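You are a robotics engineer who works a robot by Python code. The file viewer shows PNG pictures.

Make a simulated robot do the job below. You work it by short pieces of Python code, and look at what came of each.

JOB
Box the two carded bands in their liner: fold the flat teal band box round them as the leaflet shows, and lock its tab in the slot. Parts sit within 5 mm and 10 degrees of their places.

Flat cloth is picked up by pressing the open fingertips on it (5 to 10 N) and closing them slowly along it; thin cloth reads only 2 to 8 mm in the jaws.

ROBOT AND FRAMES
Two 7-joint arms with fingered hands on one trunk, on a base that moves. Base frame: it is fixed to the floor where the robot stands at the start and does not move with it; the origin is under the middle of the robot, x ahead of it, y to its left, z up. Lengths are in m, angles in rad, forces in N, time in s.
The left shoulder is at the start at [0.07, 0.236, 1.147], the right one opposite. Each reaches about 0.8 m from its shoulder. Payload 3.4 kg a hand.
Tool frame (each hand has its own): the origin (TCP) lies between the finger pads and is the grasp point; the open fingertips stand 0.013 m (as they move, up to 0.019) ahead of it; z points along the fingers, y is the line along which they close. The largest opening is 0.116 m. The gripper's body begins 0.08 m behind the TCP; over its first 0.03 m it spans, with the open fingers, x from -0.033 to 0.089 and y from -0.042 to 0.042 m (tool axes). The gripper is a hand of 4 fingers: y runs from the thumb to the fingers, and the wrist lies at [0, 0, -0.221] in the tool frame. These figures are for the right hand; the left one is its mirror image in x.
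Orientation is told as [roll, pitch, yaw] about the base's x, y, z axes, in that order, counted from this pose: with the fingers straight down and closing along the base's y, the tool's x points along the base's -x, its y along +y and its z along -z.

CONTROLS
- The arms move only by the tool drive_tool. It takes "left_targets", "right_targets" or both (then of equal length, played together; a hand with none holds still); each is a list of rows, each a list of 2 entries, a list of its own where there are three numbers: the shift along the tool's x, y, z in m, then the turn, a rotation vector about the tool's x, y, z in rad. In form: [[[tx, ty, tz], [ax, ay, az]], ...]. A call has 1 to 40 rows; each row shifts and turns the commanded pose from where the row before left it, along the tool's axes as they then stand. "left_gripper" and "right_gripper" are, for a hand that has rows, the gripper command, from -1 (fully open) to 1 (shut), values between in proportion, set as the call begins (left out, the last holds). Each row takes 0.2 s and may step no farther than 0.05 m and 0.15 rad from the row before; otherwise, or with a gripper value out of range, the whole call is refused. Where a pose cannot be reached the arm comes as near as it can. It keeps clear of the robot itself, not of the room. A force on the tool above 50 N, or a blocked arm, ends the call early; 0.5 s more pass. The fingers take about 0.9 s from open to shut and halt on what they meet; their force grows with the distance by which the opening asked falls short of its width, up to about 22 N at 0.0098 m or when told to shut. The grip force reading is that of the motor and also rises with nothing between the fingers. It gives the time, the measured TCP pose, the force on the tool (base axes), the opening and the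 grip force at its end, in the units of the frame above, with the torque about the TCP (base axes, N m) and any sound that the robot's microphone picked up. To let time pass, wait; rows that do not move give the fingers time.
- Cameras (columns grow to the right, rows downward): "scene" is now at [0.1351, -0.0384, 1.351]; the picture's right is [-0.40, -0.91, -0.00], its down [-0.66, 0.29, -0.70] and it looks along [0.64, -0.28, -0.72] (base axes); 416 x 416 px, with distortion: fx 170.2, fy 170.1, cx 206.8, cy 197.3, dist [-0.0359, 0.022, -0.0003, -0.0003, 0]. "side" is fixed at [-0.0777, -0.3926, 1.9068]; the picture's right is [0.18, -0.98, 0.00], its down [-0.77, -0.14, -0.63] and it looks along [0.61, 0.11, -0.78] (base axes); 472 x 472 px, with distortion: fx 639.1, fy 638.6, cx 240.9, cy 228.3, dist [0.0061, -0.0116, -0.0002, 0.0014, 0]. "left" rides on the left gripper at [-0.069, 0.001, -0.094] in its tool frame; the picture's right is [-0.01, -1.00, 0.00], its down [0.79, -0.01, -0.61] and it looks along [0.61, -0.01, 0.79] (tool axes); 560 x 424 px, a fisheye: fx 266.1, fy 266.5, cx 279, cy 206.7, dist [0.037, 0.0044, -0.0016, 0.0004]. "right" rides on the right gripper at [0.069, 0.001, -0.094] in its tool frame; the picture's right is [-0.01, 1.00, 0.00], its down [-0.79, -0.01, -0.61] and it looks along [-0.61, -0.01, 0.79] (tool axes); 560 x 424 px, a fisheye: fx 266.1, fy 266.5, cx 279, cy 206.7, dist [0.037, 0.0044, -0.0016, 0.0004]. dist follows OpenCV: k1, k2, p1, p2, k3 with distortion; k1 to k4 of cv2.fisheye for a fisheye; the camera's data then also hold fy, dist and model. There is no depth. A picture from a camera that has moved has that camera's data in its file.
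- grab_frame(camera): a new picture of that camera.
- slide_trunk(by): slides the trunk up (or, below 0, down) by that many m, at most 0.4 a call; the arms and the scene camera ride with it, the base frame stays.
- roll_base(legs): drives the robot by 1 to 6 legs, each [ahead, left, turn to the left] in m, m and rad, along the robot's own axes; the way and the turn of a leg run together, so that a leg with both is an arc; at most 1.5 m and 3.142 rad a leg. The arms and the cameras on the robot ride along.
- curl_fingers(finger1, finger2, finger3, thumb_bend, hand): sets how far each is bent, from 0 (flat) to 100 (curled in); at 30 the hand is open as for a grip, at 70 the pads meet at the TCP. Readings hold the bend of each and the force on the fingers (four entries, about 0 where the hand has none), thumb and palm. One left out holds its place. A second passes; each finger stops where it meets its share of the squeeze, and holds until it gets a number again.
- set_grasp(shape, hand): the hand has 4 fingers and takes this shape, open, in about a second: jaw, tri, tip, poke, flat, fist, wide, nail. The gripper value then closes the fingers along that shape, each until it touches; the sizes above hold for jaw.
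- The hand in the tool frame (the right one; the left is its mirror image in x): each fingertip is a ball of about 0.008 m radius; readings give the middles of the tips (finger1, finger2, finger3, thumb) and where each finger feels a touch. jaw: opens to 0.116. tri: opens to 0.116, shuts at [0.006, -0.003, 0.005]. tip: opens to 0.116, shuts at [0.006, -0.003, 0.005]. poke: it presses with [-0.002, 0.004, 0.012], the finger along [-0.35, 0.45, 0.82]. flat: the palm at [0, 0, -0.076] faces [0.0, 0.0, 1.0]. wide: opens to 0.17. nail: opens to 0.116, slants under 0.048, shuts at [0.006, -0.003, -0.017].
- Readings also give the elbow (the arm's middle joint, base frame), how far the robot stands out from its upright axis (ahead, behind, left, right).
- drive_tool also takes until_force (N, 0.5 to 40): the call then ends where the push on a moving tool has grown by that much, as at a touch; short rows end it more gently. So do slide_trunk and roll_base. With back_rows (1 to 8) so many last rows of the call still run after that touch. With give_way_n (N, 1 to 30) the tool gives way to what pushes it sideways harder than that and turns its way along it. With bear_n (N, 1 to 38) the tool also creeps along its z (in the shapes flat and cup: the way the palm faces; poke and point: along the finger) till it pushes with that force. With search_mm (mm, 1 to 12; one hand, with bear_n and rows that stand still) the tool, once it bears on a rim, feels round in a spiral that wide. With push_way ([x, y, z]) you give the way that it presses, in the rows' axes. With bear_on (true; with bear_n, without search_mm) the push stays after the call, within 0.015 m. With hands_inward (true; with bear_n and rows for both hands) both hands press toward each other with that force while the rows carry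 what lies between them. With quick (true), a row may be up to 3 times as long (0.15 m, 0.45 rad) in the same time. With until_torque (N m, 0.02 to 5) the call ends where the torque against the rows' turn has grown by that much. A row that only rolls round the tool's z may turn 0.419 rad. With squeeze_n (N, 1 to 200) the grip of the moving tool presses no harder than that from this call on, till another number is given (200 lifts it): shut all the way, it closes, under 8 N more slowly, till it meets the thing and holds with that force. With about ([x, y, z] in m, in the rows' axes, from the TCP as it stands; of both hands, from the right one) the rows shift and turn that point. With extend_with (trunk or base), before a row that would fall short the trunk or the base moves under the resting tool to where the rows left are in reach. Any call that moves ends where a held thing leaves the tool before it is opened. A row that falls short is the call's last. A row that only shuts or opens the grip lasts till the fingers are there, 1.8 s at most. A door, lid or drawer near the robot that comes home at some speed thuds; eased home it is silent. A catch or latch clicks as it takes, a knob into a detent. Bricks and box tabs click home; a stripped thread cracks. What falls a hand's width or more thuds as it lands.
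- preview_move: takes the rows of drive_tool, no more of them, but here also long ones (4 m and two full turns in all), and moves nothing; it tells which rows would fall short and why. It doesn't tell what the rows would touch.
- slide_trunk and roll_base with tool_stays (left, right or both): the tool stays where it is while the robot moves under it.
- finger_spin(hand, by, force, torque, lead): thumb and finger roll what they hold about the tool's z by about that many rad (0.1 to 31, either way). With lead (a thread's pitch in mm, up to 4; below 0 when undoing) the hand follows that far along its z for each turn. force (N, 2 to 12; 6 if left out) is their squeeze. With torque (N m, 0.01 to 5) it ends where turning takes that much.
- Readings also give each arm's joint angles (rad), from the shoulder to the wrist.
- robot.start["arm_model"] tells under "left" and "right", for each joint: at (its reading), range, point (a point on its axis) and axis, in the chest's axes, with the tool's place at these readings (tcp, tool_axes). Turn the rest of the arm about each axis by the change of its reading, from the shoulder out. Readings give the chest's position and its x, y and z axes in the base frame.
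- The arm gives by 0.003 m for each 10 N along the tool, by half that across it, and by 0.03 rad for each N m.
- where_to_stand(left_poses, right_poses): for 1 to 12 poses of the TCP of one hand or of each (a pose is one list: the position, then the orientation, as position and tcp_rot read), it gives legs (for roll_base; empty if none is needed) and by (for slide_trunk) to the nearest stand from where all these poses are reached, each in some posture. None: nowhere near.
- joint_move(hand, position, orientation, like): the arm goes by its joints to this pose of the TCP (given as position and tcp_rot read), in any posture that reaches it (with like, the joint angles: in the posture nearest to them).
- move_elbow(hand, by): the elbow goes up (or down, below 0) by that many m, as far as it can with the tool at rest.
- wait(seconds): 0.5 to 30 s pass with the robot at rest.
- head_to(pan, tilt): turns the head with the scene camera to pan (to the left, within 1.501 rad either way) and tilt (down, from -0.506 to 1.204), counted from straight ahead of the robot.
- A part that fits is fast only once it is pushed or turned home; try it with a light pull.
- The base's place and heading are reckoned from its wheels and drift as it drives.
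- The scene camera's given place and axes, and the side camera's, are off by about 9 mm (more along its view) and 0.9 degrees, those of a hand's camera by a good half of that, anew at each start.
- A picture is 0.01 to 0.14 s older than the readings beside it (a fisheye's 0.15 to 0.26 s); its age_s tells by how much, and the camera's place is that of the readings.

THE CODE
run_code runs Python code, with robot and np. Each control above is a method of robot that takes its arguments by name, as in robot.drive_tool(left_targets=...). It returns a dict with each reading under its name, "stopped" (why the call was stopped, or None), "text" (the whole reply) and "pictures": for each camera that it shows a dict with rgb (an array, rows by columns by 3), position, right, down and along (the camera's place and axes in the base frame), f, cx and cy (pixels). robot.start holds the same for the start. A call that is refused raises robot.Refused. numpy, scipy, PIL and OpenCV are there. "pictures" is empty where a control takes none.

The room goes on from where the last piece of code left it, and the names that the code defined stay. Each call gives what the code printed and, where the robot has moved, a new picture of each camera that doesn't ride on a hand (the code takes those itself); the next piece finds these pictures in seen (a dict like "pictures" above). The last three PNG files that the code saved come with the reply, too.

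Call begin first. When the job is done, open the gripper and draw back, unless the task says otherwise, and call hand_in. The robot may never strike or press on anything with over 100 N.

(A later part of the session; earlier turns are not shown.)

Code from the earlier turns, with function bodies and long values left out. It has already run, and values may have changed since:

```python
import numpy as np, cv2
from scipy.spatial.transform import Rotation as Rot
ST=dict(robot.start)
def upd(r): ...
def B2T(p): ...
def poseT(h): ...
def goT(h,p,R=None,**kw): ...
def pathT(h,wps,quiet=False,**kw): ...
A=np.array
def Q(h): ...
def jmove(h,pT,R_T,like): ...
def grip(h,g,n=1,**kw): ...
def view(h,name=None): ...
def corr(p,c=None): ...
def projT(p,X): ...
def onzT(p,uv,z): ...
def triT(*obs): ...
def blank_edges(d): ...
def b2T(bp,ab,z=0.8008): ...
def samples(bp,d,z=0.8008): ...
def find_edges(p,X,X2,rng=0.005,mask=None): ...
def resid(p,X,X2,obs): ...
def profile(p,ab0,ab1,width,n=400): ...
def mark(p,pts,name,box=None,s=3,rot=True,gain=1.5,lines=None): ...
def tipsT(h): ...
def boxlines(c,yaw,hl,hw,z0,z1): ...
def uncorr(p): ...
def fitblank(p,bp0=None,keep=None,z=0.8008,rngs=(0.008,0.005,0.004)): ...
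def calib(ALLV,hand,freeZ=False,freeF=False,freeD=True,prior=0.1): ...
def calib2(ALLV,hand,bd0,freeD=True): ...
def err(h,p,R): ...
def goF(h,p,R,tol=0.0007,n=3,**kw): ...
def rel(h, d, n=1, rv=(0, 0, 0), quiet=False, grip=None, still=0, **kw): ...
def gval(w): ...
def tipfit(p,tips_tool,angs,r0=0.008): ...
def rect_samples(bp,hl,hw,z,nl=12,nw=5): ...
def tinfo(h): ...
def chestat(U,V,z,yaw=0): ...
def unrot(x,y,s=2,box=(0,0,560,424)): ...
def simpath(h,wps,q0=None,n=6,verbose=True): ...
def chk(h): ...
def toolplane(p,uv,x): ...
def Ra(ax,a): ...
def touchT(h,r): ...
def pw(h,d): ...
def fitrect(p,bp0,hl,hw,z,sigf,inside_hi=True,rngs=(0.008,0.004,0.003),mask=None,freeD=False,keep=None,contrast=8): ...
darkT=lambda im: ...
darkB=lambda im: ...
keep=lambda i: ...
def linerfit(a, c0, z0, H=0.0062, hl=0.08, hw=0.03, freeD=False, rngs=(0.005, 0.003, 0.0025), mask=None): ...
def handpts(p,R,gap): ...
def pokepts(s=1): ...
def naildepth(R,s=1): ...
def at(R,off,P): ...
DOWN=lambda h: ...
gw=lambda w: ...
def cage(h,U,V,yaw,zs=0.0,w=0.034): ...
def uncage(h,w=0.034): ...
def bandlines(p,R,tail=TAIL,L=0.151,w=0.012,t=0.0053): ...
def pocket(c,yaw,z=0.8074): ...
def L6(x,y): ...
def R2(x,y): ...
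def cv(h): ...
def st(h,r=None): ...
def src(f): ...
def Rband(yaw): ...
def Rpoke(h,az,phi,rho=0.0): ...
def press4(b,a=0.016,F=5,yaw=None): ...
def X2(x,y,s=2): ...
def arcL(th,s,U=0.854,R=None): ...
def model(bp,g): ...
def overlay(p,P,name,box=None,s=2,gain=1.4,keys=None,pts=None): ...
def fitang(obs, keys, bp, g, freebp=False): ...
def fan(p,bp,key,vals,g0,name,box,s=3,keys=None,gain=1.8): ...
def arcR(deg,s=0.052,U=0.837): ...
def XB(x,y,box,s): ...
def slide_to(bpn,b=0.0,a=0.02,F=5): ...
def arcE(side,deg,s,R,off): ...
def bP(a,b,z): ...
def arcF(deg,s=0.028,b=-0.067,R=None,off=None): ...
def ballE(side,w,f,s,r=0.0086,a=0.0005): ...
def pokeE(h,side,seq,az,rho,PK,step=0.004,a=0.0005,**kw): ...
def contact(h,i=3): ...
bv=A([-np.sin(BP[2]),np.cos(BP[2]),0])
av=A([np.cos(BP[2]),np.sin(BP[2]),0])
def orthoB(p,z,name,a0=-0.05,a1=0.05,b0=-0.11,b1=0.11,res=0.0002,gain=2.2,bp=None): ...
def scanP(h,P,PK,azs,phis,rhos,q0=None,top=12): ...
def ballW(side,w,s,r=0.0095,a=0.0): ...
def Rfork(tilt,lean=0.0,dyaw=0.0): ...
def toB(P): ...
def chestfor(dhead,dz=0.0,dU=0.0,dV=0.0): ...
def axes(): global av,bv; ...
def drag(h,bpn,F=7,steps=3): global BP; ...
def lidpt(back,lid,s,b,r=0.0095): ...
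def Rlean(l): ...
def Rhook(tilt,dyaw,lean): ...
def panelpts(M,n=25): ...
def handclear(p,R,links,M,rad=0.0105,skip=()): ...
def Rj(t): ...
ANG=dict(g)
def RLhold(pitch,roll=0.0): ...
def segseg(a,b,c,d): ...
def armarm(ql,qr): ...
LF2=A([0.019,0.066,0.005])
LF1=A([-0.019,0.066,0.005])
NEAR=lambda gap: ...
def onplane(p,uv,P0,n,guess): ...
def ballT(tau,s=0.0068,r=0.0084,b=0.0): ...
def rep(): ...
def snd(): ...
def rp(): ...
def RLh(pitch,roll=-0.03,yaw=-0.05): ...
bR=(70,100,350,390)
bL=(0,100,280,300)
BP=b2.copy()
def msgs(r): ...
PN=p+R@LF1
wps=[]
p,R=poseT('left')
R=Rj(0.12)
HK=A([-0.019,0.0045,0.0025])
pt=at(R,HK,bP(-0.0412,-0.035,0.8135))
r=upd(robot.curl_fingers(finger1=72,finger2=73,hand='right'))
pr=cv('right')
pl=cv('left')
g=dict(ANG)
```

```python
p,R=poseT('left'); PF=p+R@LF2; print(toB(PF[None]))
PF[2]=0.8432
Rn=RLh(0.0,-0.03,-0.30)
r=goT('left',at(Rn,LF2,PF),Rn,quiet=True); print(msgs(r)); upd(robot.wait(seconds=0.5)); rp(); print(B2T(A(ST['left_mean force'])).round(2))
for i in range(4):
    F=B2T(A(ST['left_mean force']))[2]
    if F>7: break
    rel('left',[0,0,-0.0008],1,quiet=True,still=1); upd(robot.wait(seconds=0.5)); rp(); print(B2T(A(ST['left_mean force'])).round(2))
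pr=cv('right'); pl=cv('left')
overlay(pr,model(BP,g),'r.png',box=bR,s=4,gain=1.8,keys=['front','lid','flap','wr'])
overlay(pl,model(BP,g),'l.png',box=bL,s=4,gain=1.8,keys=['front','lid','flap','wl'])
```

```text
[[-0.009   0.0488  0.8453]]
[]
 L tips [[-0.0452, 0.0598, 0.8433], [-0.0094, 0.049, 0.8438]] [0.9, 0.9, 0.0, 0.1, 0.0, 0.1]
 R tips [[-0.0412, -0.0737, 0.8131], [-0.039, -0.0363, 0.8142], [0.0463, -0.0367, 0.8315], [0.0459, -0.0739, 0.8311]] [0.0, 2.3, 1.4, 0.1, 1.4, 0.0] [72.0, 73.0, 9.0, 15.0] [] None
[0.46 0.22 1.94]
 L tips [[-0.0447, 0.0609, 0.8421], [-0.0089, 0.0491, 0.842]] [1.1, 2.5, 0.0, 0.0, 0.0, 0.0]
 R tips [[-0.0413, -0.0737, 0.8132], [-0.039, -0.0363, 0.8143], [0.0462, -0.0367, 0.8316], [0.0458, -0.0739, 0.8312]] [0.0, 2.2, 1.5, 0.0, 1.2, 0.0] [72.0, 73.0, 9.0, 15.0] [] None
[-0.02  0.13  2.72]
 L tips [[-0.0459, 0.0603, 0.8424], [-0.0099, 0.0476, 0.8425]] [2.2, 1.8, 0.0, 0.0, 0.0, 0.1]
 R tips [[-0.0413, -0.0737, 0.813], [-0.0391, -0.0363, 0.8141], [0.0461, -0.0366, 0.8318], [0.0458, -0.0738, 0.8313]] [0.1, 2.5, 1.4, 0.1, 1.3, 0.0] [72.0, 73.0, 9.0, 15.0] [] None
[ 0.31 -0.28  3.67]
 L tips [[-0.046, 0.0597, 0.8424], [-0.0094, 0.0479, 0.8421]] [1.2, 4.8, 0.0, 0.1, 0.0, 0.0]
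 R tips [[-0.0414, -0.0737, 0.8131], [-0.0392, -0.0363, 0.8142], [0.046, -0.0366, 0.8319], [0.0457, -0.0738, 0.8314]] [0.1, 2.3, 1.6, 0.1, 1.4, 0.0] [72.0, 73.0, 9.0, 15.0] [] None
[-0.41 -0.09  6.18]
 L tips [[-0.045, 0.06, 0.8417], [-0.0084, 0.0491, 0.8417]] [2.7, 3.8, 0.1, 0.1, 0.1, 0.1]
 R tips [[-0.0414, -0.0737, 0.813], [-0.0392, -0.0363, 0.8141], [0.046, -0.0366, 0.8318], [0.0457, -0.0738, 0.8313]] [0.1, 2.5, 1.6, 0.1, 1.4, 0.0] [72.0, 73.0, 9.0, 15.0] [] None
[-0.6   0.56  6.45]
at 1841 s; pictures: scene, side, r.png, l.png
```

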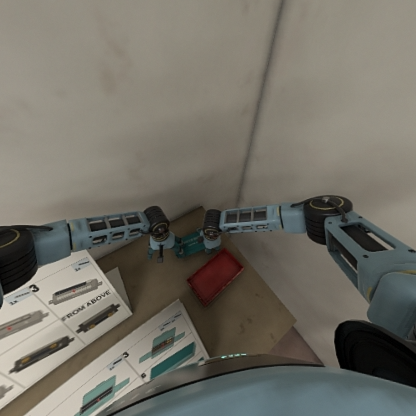

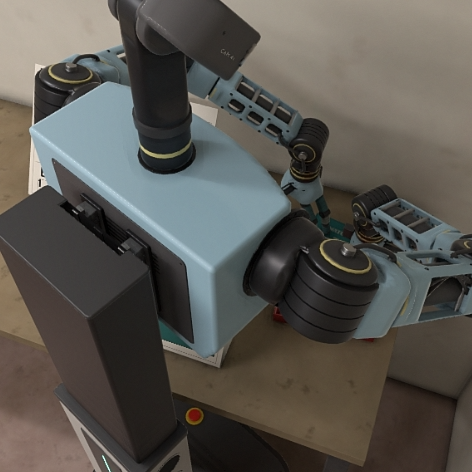

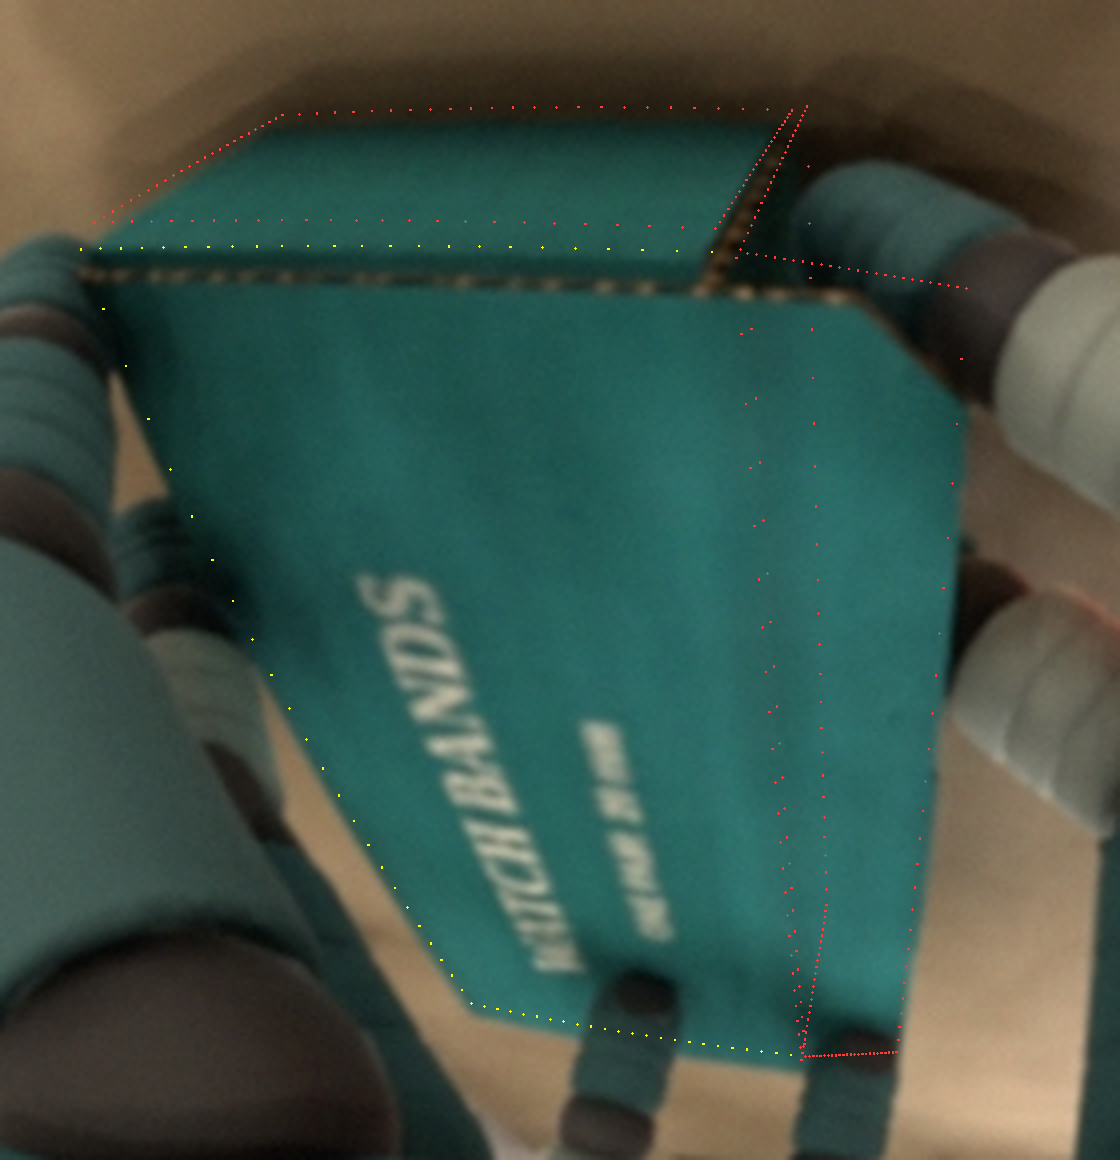

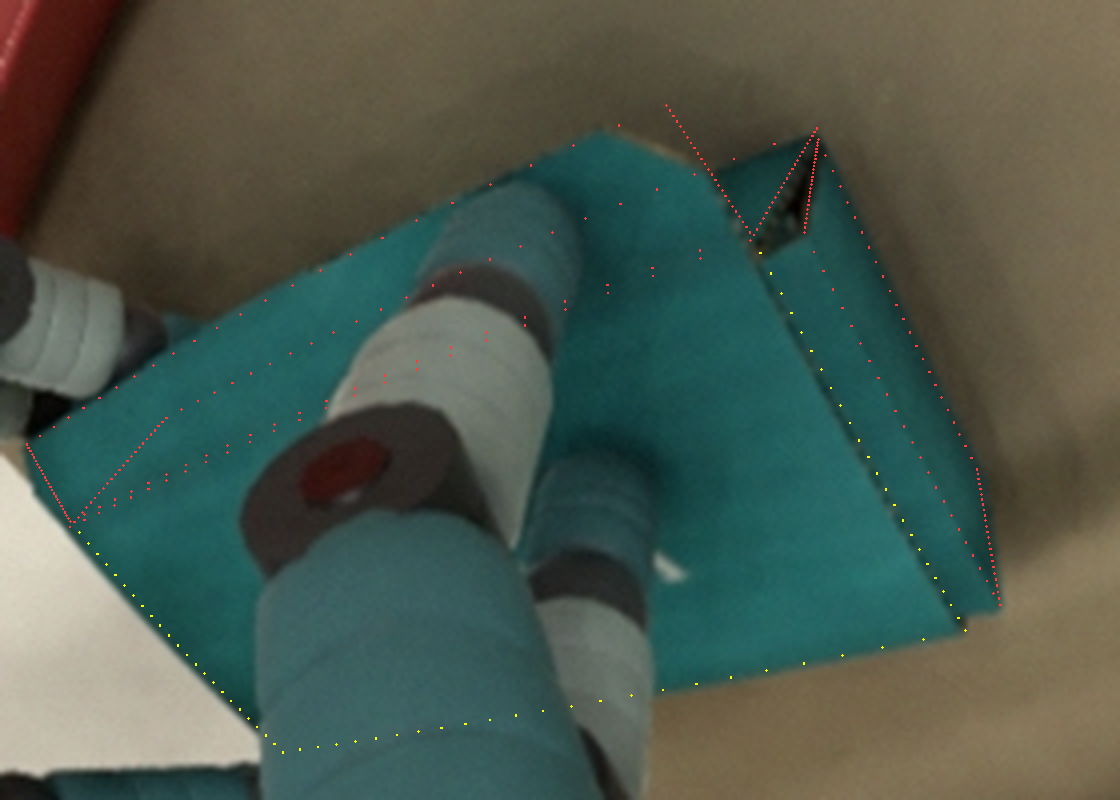

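```python
print(B2T(A(ST['right_mean force'])).round(2))
r=upd(robot.curl_fingers(finger1=66,finger2=66,finger3=5,thumb_bend=5,hand='right')); rp()
upd(robot.wait(seconds=0.5)); rp(); print(B2T(A(ST['left_mean force'])).round(2),B2T(A(ST['right_mean force'])).round(2))
pr=cv('right'); pl=cv('left')
overlay(pr,model(BP,g),'r.png',box=bR,s=4,gain=1.8,keys=['front','lid','flap','wr'])
overlay(pl,model(BP,g),'l.png',box=bL,s=4,gain=1.8,keys=['front','lid','flap','wl'])
```

```text
[0.52 0.01 0.45]
 L tips [[-0.045, 0.0601, 0.8414], [-0.0084, 0.0492, 0.8414]] [1.1, 4.5, 0.0, 0.1, 0.1, 0.0]
 R tips [[-0.0493, -0.0741, 0.8105], [-0.0495, -0.0364, 0.8103], [0.0491, -0.0363, 0.8346], [0.0508, -0.0745, 0.8345]] [0.0, 0.0, 0.0, 0.0, 0.1, 0.0] [66.0, 67.0, 5.0, 5.0] [] None
 L tips [[-0.045, 0.0601, 0.8414], [-0.0084, 0.0492, 0.8414]] [1.4, 4.6, 0.0, 0.0, 0.1, 0.0]
 R tips [[-0.0493, -0.0741, 0.8105], [-0.0502, -0.0359, 0.8102], [0.0491, -0.0363, 0.8346], [0.0495, -0.0743, 0.8347]] [0.1, 0.1, 0.0, 0.0, 0.1, 0.1] [66.0, 66.0, 5.0, 5.0] [] None
[-0.42  0.32  5.82] [ 0.12 -0.03  0.09]
at 1844 s; pictures: scene, side, r.png, l.png
```

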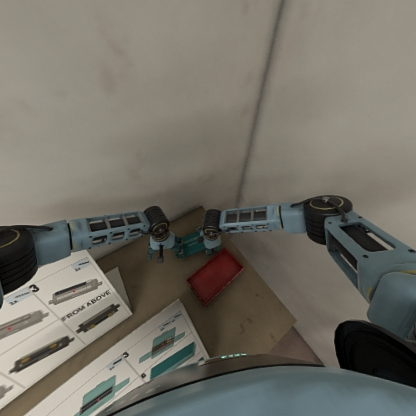

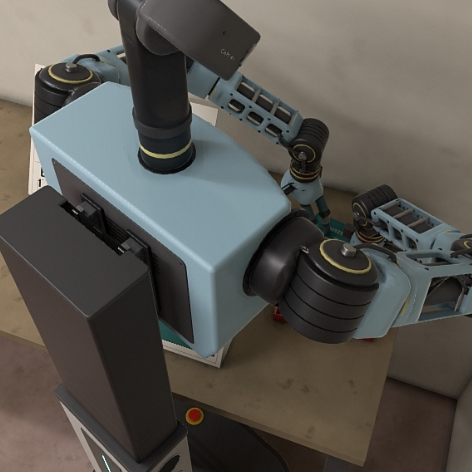

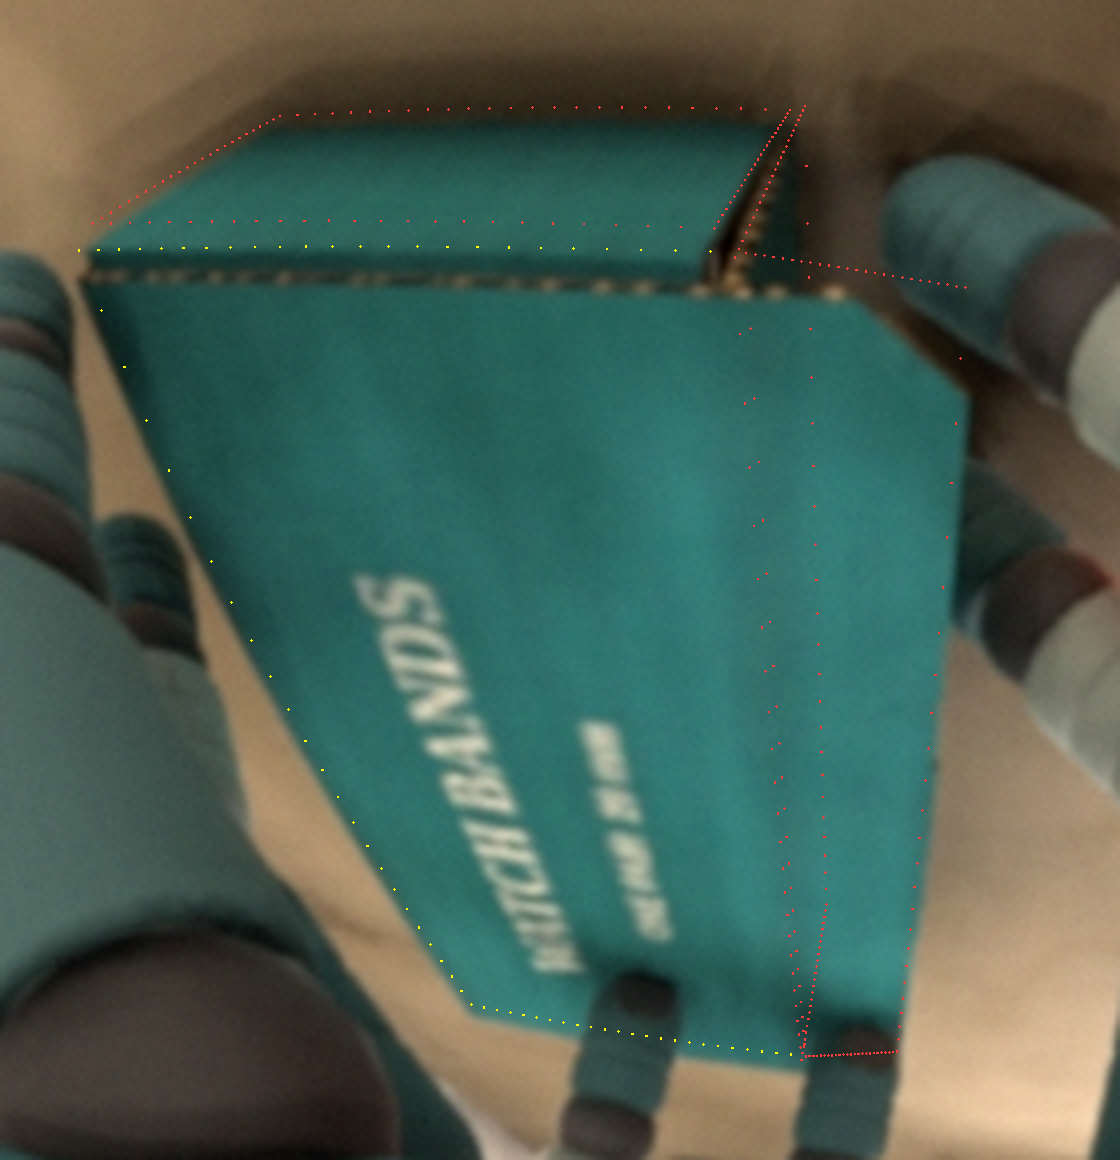

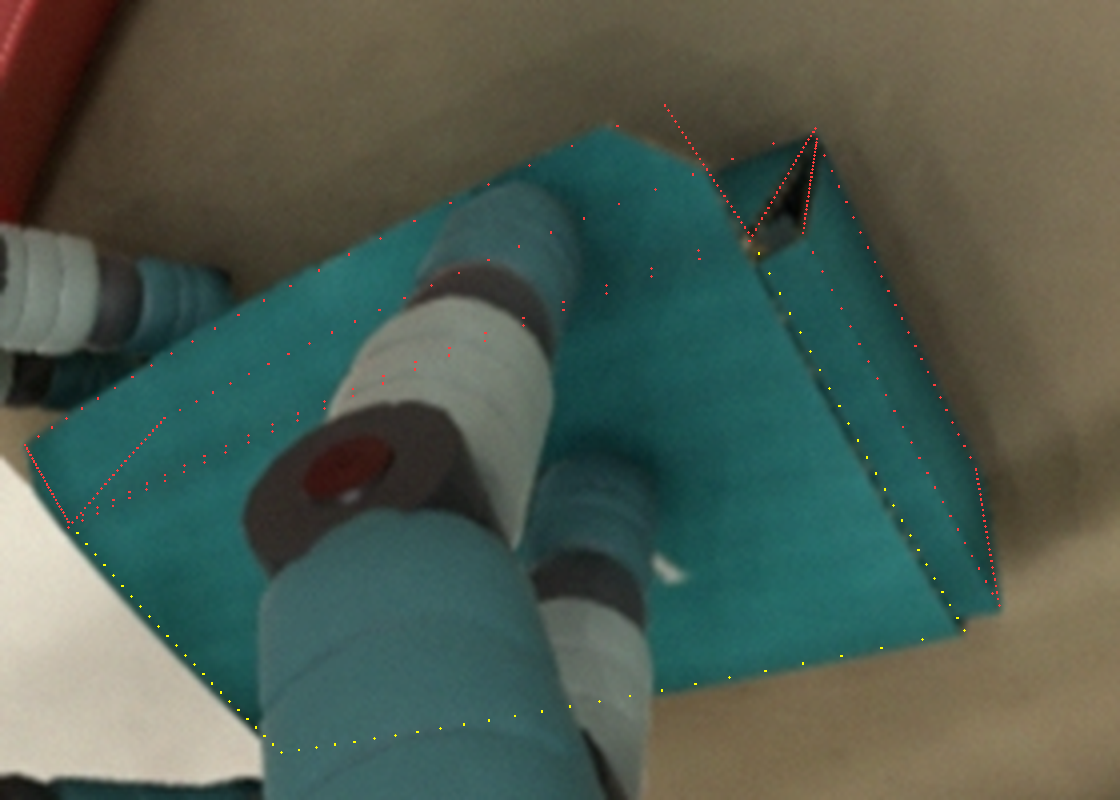

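```python
p,R=poseT('left'); PF=p+R@LF2; print(toB(PF[None]))
for pit in (0.08,0.15):
    Rn=RLh(pit,-0.03,-0.30)
    r=goT('left',at(Rn,LF2,PF),Rn,quiet=True); print(msgs(r)); upd(robot.wait(seconds=0.5)); rp(); print(B2T(A(ST['left_mean force'])).round(2),ST['left_joint angles'])
pr=cv('right'); pl=cv('left'); g['flap']=20; g['front']=88
overlay(pr,model(BP,g),'r.png',box=bR,s=4,gain=1.8,keys=['front','lid','flap','wr'])
overlay(pl,model(BP,g),'l.png',box=bL,s=4,gain=1.8,keys=['front','lid','flap','wl'])
```

```text
[[-0.0081  0.0489  0.8412]]
[]
 L tips [[-0.0449, 0.0609, 0.841], [-0.0087, 0.0502, 0.8421]] [2.6, 4.4, 0.1, 0.0, 0.1, 0.0]
 R tips [[-0.0493, -0.0741, 0.8105], [-0.0502, -0.0359, 0.8102], [0.0491, -0.0363, 0.8346], [0.0495, -0.0743, 0.8347]] [0.0, 0.0, 0.0, 0.0, 0.1, 0.0] [66.0, 66.0, 5.0, 5.0] [] None
[-0.03 -0.03  7.71] [1.278, 0.374, -1.932, 1.491, -1.925, 1.112, 2.754]
[]
 L tips [[-0.0453, 0.0592, 0.8383], [-0.009, 0.0483, 0.8434]] [6.1, 3.8, 0.1, 0.1, 0.0, 0.1]
 R tips [[-0.0495, -0.0738, 0.8107], [-0.0504, -0.0356, 0.8104], [0.0489, -0.036, 0.8348], [0.0492, -0.074, 0.8349]] [0.0, 0.1, 0.1, 0.1, 0.1, 0.0] [66.0, 66.0, 5.0, 5.0] [] None
[-1.15  2.38  9.57] [1.285, 0.372, -1.958, 1.538, -2.021, 1.108, 2.845]
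at 1847 s; pictures: scene, side, r.png, l.png
```

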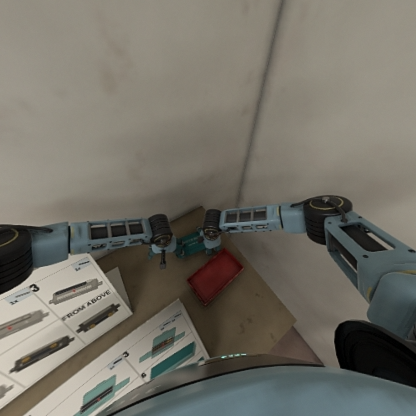

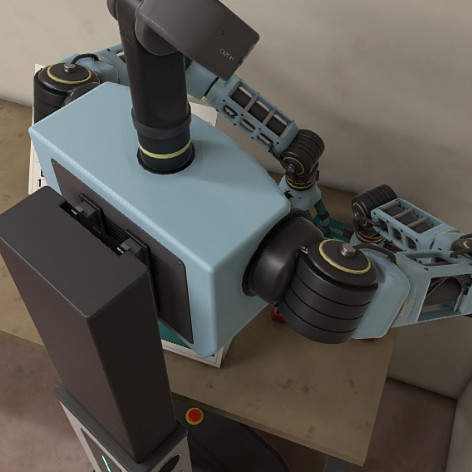

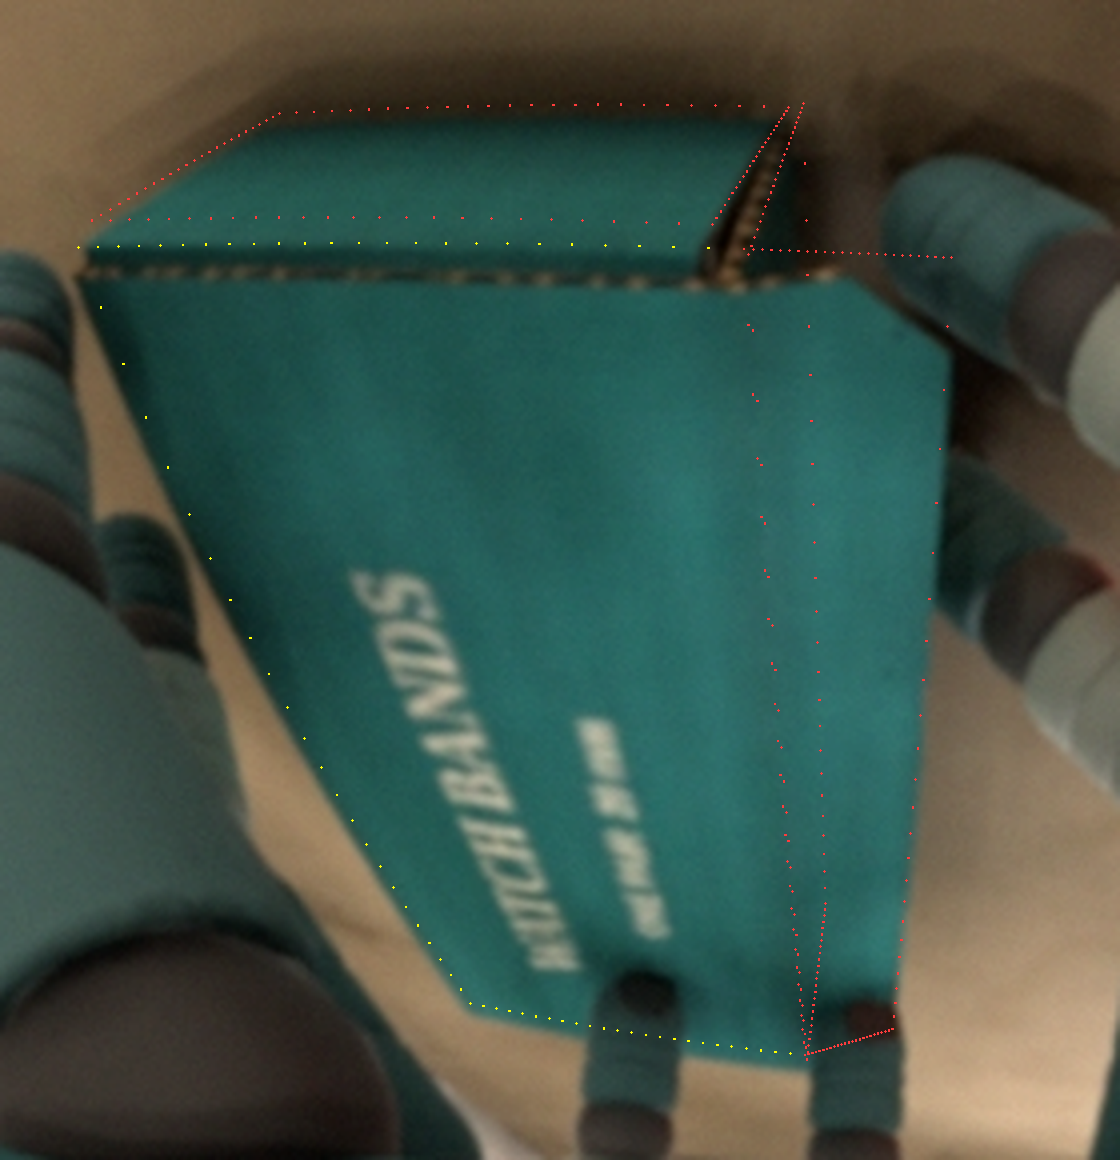

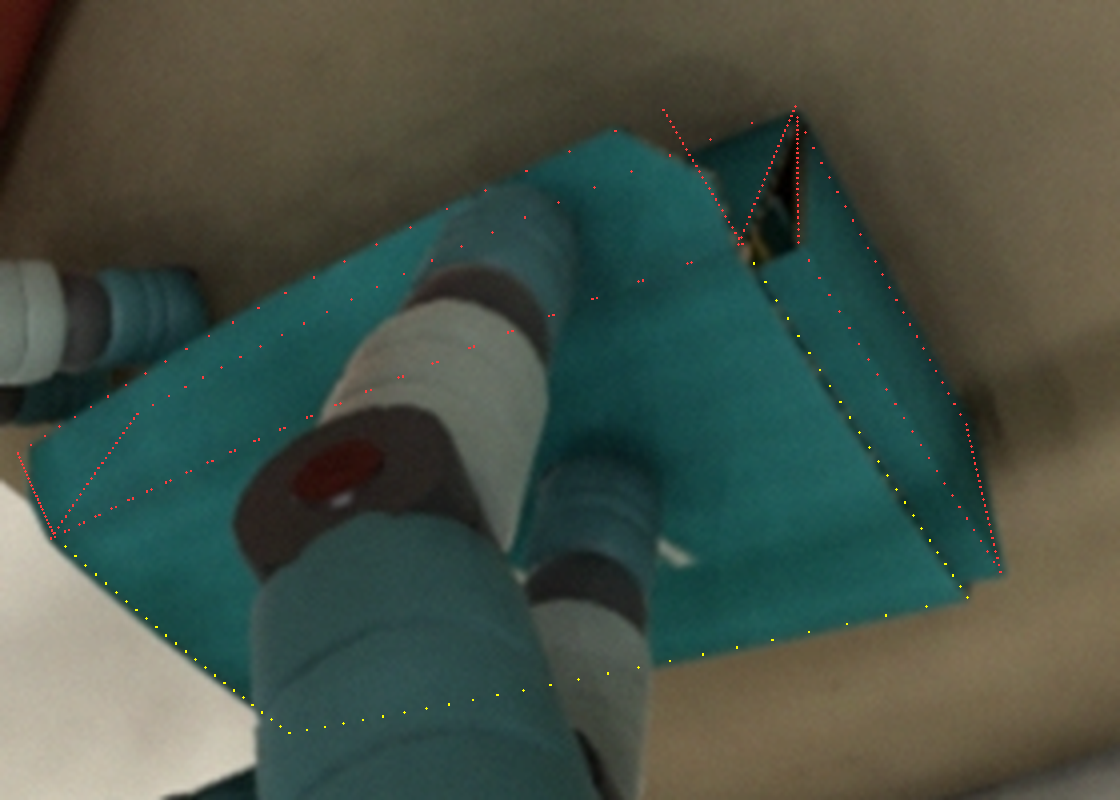

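```python
rel('right',[0,0,0.003],1,quiet=True); rp()
upd(robot.curl_fingers(finger1=60,finger2=60,hand='right')); rp()
rel('right',[0,0,0.005],1,quiet=True); rp()
upd(robot.curl_fingers(finger1=50,finger2=50,hand='right')); rp()
r=rel('right',A([0,0,0.04]),3,quiet=True,until_force=3); print(msgs(r)); rp()
r=upd(robot.set_grasp(shape='jaw',hand='right')); rp()
print(armarm(Q('left'),Q('right')))
```

```text
L tips [[-0.0447, 0.0588, 0.8385], [-0.0091, 0.0481, 0.8433]] [5.5, 4.2, 0.0, 0.1, 0.1, 0.0]
 R tips [[-0.0498, -0.0753, 0.814], [-0.0507, -0.0371, 0.8137], [0.0487, -0.0374, 0.8381], [0.049, -0.0754, 0.8382]] [0.0, 0.0, 0.0, 0.0, 0.0, 0.1] [66.0, 66.0, 5.0, 5.0] [] None
 L tips [[-0.044, 0.0583, 0.8368], [-0.0092, 0.0476, 0.8436]] [6.2, 2.1, 0.1, 0.1, 0.0, 0.0]
 R tips [[-0.0584, -0.075, 0.8119], [-0.0591, -0.0369, 0.8131], [0.0487, -0.0374, 0.8381], [0.049, -0.0754, 0.8382]] [0.0, 0.0, 0.0, 0.0, 0.0, 0.1] [60.0, 60.0, 5.0, 5.0] [] None
 L tips [[-0.0453, 0.059, 0.8396], [-0.0088, 0.0478, 0.8429]] [3.6, 5.7, 0.1, 0.1, 0.0, 0.1]
 R tips [[-0.0588, -0.0737, 0.8168], [-0.0595, -0.0356, 0.818], [0.0482, -0.0361, 0.843], [0.0485, -0.0741, 0.8431]] [0.0, 0.0, 0.0, 0.0, 0.0, 0.0] [60.0, 60.0, 5.0, 5.0] [] None
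 L tips [[-0.0453, 0.059, 0.8396], [-0.0088, 0.0478, 0.843]] [3.5, 5.6, 0.0, 0.0, 0.1, 0.1]
 R tips [[-0.0722, -0.0738, 0.8154], [-0.0733, -0.0349, 0.8162], [0.0487, -0.036, 0.8434], [0.049, -0.074, 0.8435]] [0.0, 0.0, 0.0, 0.0, 0.0, 0.0] [50.0, 50.0, 5.0, 5.0] [] None
[]
 L tips [[-0.045, 0.0587, 0.8396], [-0.0085, 0.0476, 0.843]] [3.4, 5.8, 0.0, 0.0, 0.0, 0.1]
 R tips [[-0.074, -0.0739, 0.8548], [-0.074, -0.0349, 0.8556], [0.048, -0.0361, 0.8828], [0.0483, -0.0741, 0.8829]] [0.1, 0.0, 0.0, 0.0, 0.1, 0.0] [50.0, 50.0, 5.0, 5.0] [] None
 L tips [[-0.0445, 0.0592, 0.8383], [-0.0092, 0.048, 0.8435]] [5.1, 3.6, 0.0, 0.0, 0.0, 0.0]
 R tips [[-0.1031, -0.0733, 0.8519], [-0.1028, -0.0359, 0.8514], [0.0287, -0.036, 0.8673], [0.0279, -0.0747, 0.8688]] [0.1, 0.0, 0.0, 0.0, 0.0, 0.0] [30.0, 30.0, 30.0, 30.0] [] None
[(np.float64(0.057), 'wrist', 'wrist'), (np.float64(0.06), 'fore', 'wrist'), (np.float64(0.065), 'neck', 'wrist')]
at 1854 s; pictures: scene, side
```

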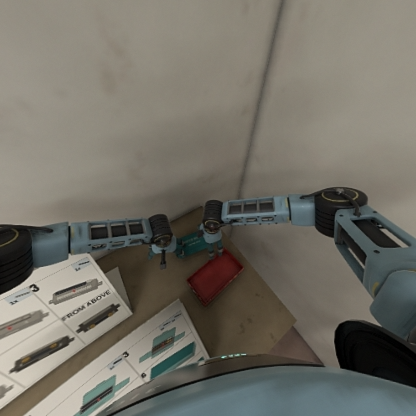

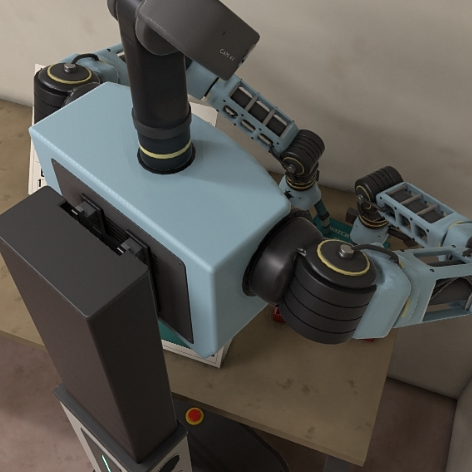

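```python
Rv=Ra(av,0.7)@Rj(0.05)
pv=bP(-0.105,-0.075,0.866)
print('cam',toB((pv+Rv@A([0.069,0,-0.094]))[None]).round(3),'tips',toB(A([pv+Rv@A([sx*0.019,sy*0.066,0.005]) for sx in (1,-1) for sy in (1,-1)])).round(3))
p0,R0=poseT('right')
q=simpath('right',[(p0+A([0,0,0.02]),R0),(pv+A([0,0,0.015]),Rv),(pv,Rv)]); print(armarm(Q('left'),q))
```

```text
cam [[-0.11  -0.188  0.893]] tips [[-0.171 -0.084  0.847]
 [-0.039 -0.088  0.852]
 [-0.171 -0.055  0.872]
 [-0.039 -0.059  0.877]]
[ 0.8201 -0.3508  0.8844] 0.0 [ 1.21  0.56 -1.75  1.66 -2.03  1.17  1.02] 0.81 (np.float64(0.149), 'neck-table') worst (np.float64(0.132), 'neck-table')
[ 0.7512 -0.3613  0.881 ] 0.0 [ 0.89  0.98 -1.51  1.67 -1.25  0.82  0.13] 0.84 (np.float64(0.091), 'cam-table') worst (np.float64(0.091), 'cam-table')
[ 0.7512 -0.3613  0.866 ] 0.0 [ 0.86  0.95 -1.51  1.62 -1.24  0.8   0.09] 0.89 (np.float64(0.076), 'cam-table') worst (np.float64(0.076), 'cam-table')
[(np.float64(0.156), 'neck', 'fing'), (np.float64(0.161), 'fing', 'fing'), (np.float64(0.182), 'cam', 'fing')]
at 1854 s; pictures: none, as the robot has not moved
```

```python
r=pathT('right',[(p0+A([0,0,0.02]),R0),(pv+A([0,0,0.015]),Rv),(pv,Rv)],quiet=True); print(msgs(r)); upd(robot.wait(seconds=0.5)); rp()
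pr=cv('right'); g=dict(ANG); g['flap']=20; g['front']=88
uv=np.array(projT(pr,bP(-0.04,0,0.82)[None]))[0]; print(uv)
u,v=int(uv[0]),int(uv[1]); bx=(max(0,u-90),max(0,v-90),min(560,u+90),min(424,v+90))
overlay(pr,None,'r0.png',s=2,gain=1.8)
overlay(pr,None,'r.png',box=bx,s=6,gain=2.5)
overlay(pr,model(BP,g),'r2.png',box=bx,s=6,gain=2.5,keys=['front','flap','tab','slot'])
```

```text
[]
 L tips [[-0.0447, 0.0579, 0.8369], [-0.009, 0.0456, 0.8419]] [4.5, 4.3, 0.0, 0.1, 0.1, 0.0]
 R tips [[-0.17, -0.0845, 0.8484], [-0.1699, -0.0554, 0.8719], [-0.0376, -0.059, 0.877], [-0.0381, -0.0897, 0.8534]] [0.1, 0.0, 0.1, 0.0, 0.0, 0.1] [30.0, 30.0, 30.0, 30.0] [] None
[199.7051 165.6958]
at 1857 s; pictures: scene, side, r0.png, r.png, r2.png
```

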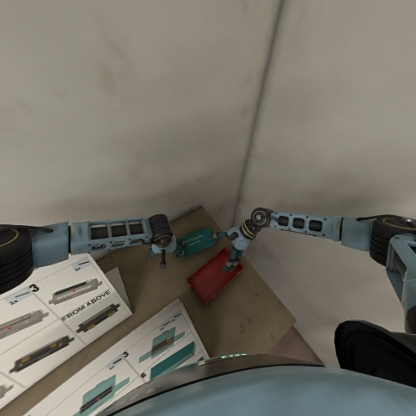

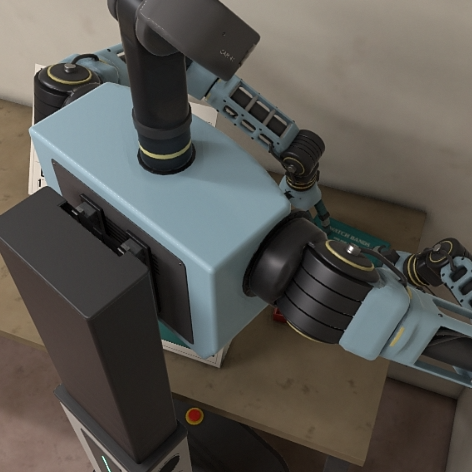

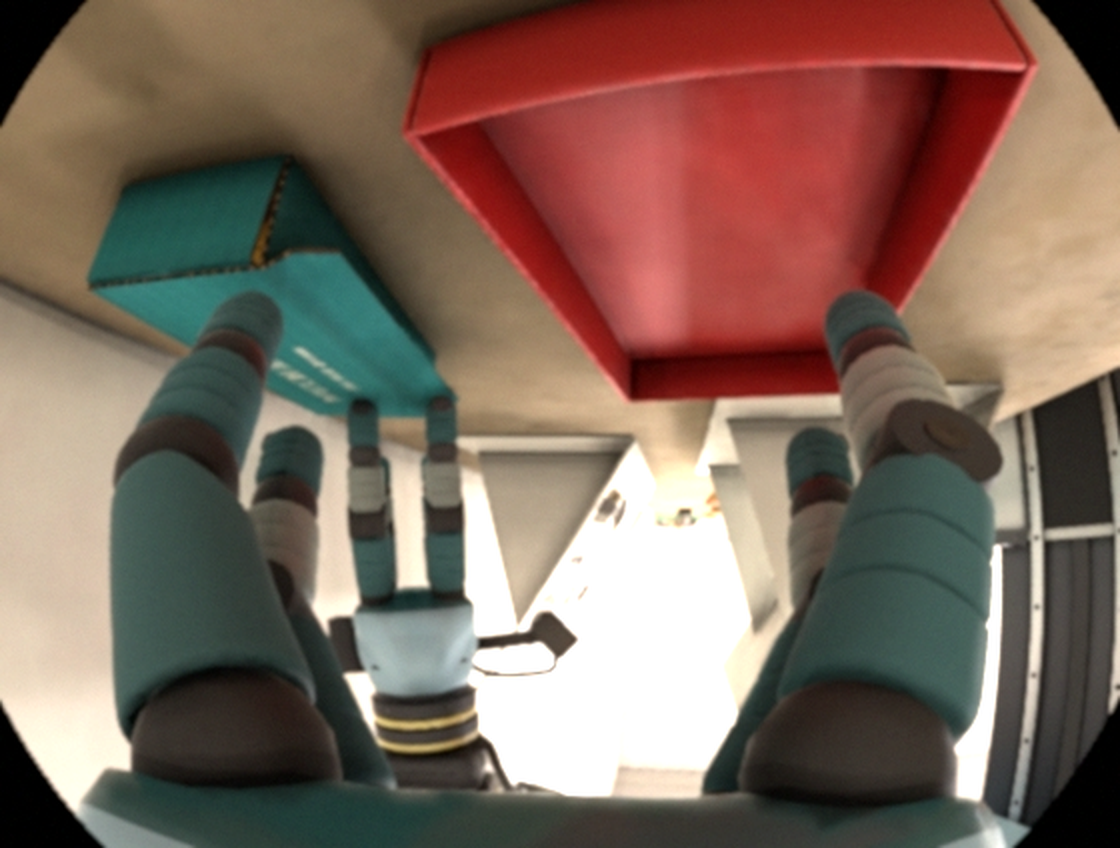

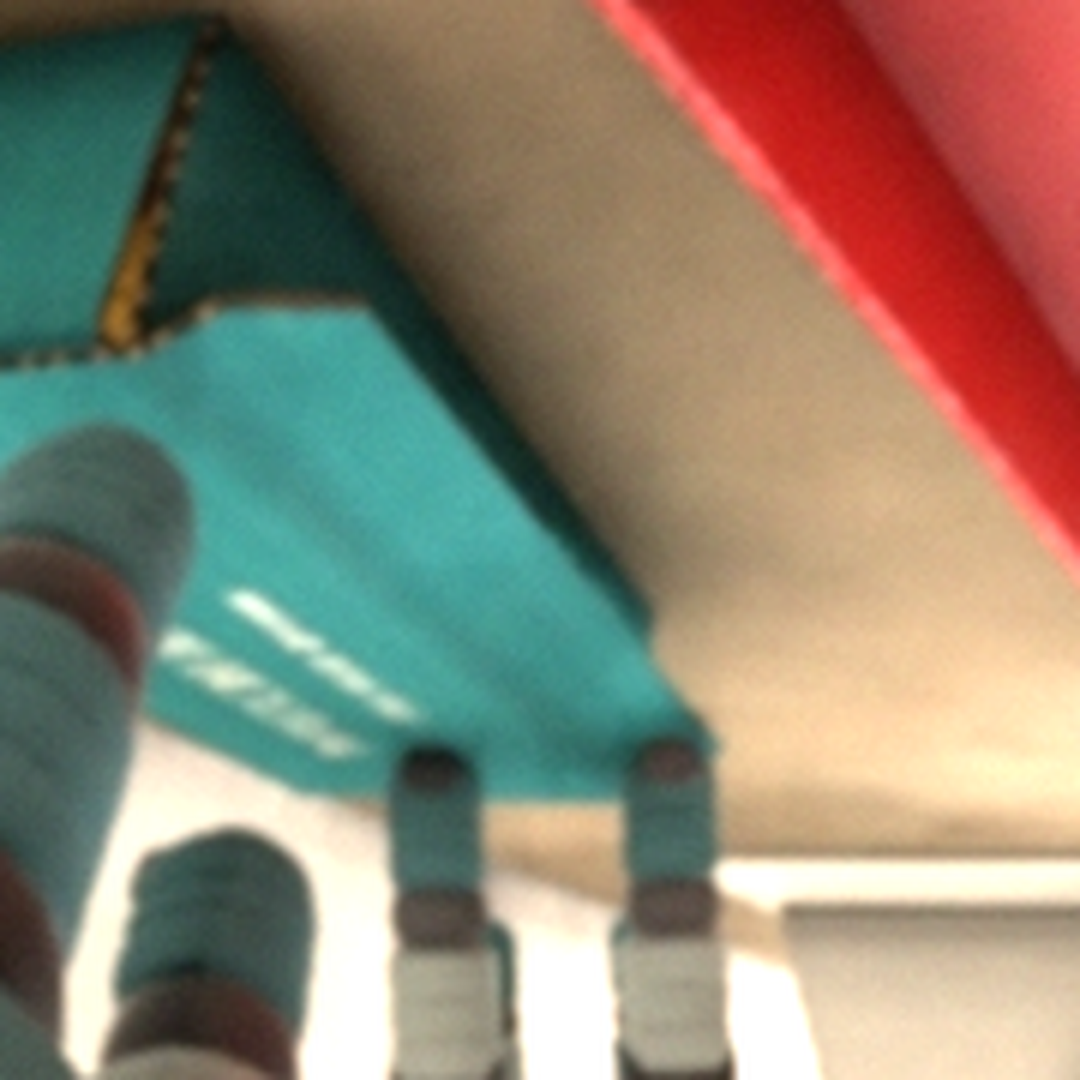

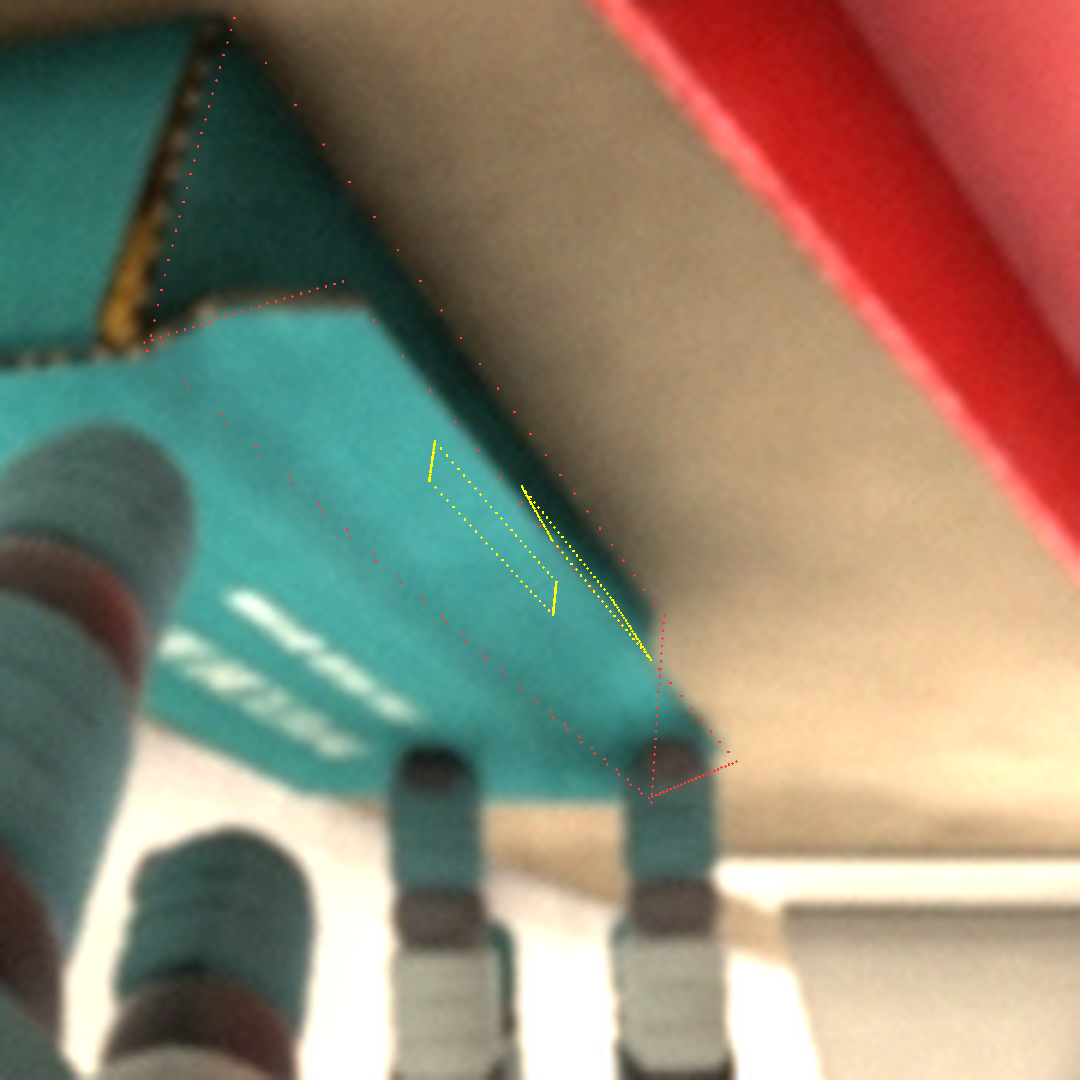

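```python
R0=Rj(0.0)
pa=bP(0.0,-0.035,0.872)
p0,Rc=poseT('right')
q=simpath('right',[(p0+A([0,0,0.025]),Rc),(bP(-0.03,-0.045,0.89),R0),(pa,R0),(bP(0,-0.035,0.828),R0)]); print(armarm(Q('left'),q))
print(gval(0.077))
```

```text
[ 0.7517 -0.3615  0.8913] 0.0 [ 0.92  0.99 -1.51  1.7  -1.25  0.83  0.16] 0.82 (np.float64(0.096), 'upper-rwall') worst (np.float64(0.081), 'cam-table')
[ 0.8297 -0.342   0.89  ] 0.0 [ 1.24  0.45 -1.73  1.49 -1.86  1.25  0.9 ] 0.76 (np.float64(0.129), 'wrist-wall') worst (np.float64(0.081), 'cam-table')
[ 0.8608 -0.3363  0.872 ] 0.0 [ 1.21  0.33 -1.72  1.27 -1.83  1.22  0.8 ] 0.73 (np.float64(0.1), 'wrist-wall') worst (np.float64(0.081), 'cam-table')
[ 0.8608 -0.3363  0.828 ] 0.0 [ 1.13  0.26 -1.75  1.12 -1.85  1.14  0.75] 0.66 (np.float64(0.093), 'neck-table') worst (np.float64(0.081), 'cam-table')
[(np.float64(0.035), 'fore', 'wrist'), (np.float64(0.035), 'wrist', 'wrist'), (np.float64(0.038), 'neck', 'wrist')]
-0.3275862068965516
at 1857 s; pictures: none, as the robot has not moved
```

```python
pa=bP(0.0,-0.045,0.868)
r=pathT('right',[(p0+A([0,0,0.025]),Rc),(bP(-0.03,-0.05,0.89),R0),(pa,R0)],quiet=True,grip=gval(0.077),squeeze_n=10); print(msgs(r))
goF('right',pa,R0); upd(robot.wait(seconds=0.5)); rp(); print(ST['right_fingertips'],ST['right_finger_gap'],armarm(Q('left'),Q('right')))
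pr=cv('right'); pl=cv('left')
overlay(pr,model(BP,g),'r.png',box=(140,80,420,360),s=4,gain=1.8,keys=['front','lid','flap','wr'])
overlay(pl,model(BP,g),'l.png',box=bL,s=4,gain=1.8,keys=['front','lid','flap','wl'])
```

```text
[]
right t 1862.5 p [ 0.861  -0.3474  0.8687] rpy [0.    0.    1.431] F [ 0.6 -0.5 -0.2] gap 0.0785 ff 0.1 stop None ['left_touch: [[-0.0168, 0.0657, 0.0108], [0.016, 0.0695, 0.011], -, -]']
 L tips [[-0.0447, 0.057, 0.8361], [-0.0079, 0.0465, 0.8416]] [3.9, 4.4, 0.0, 0.1, 0.0, 0.1]
 R tips [[-0.0445, -0.065, 0.8636], [-0.0452, -0.0276, 0.8642], [0.0491, -0.0267, 0.8636], [0.0486, -0.065, 0.8632]] [0.1, 0.0, 0.0, 0.0, 0.1, 0.0] [44.0, 43.0, 43.0, 43.0] [] None
[[0.0191, 0.0463, 0.005], [-0.0183, 0.047, 0.0044], [-0.0191, -0.0473, 0.005], [0.0192, -0.0468, 0.0054]] 0.0785 [(np.float64(0.043), 'fore', 'wrist'), (np.float64(0.043), 'wrist', 'wrist'), (np.float64(0.048), 'neck', 'wrist')]
at 1864 s; pictures: scene, side, r.png, l.png
```

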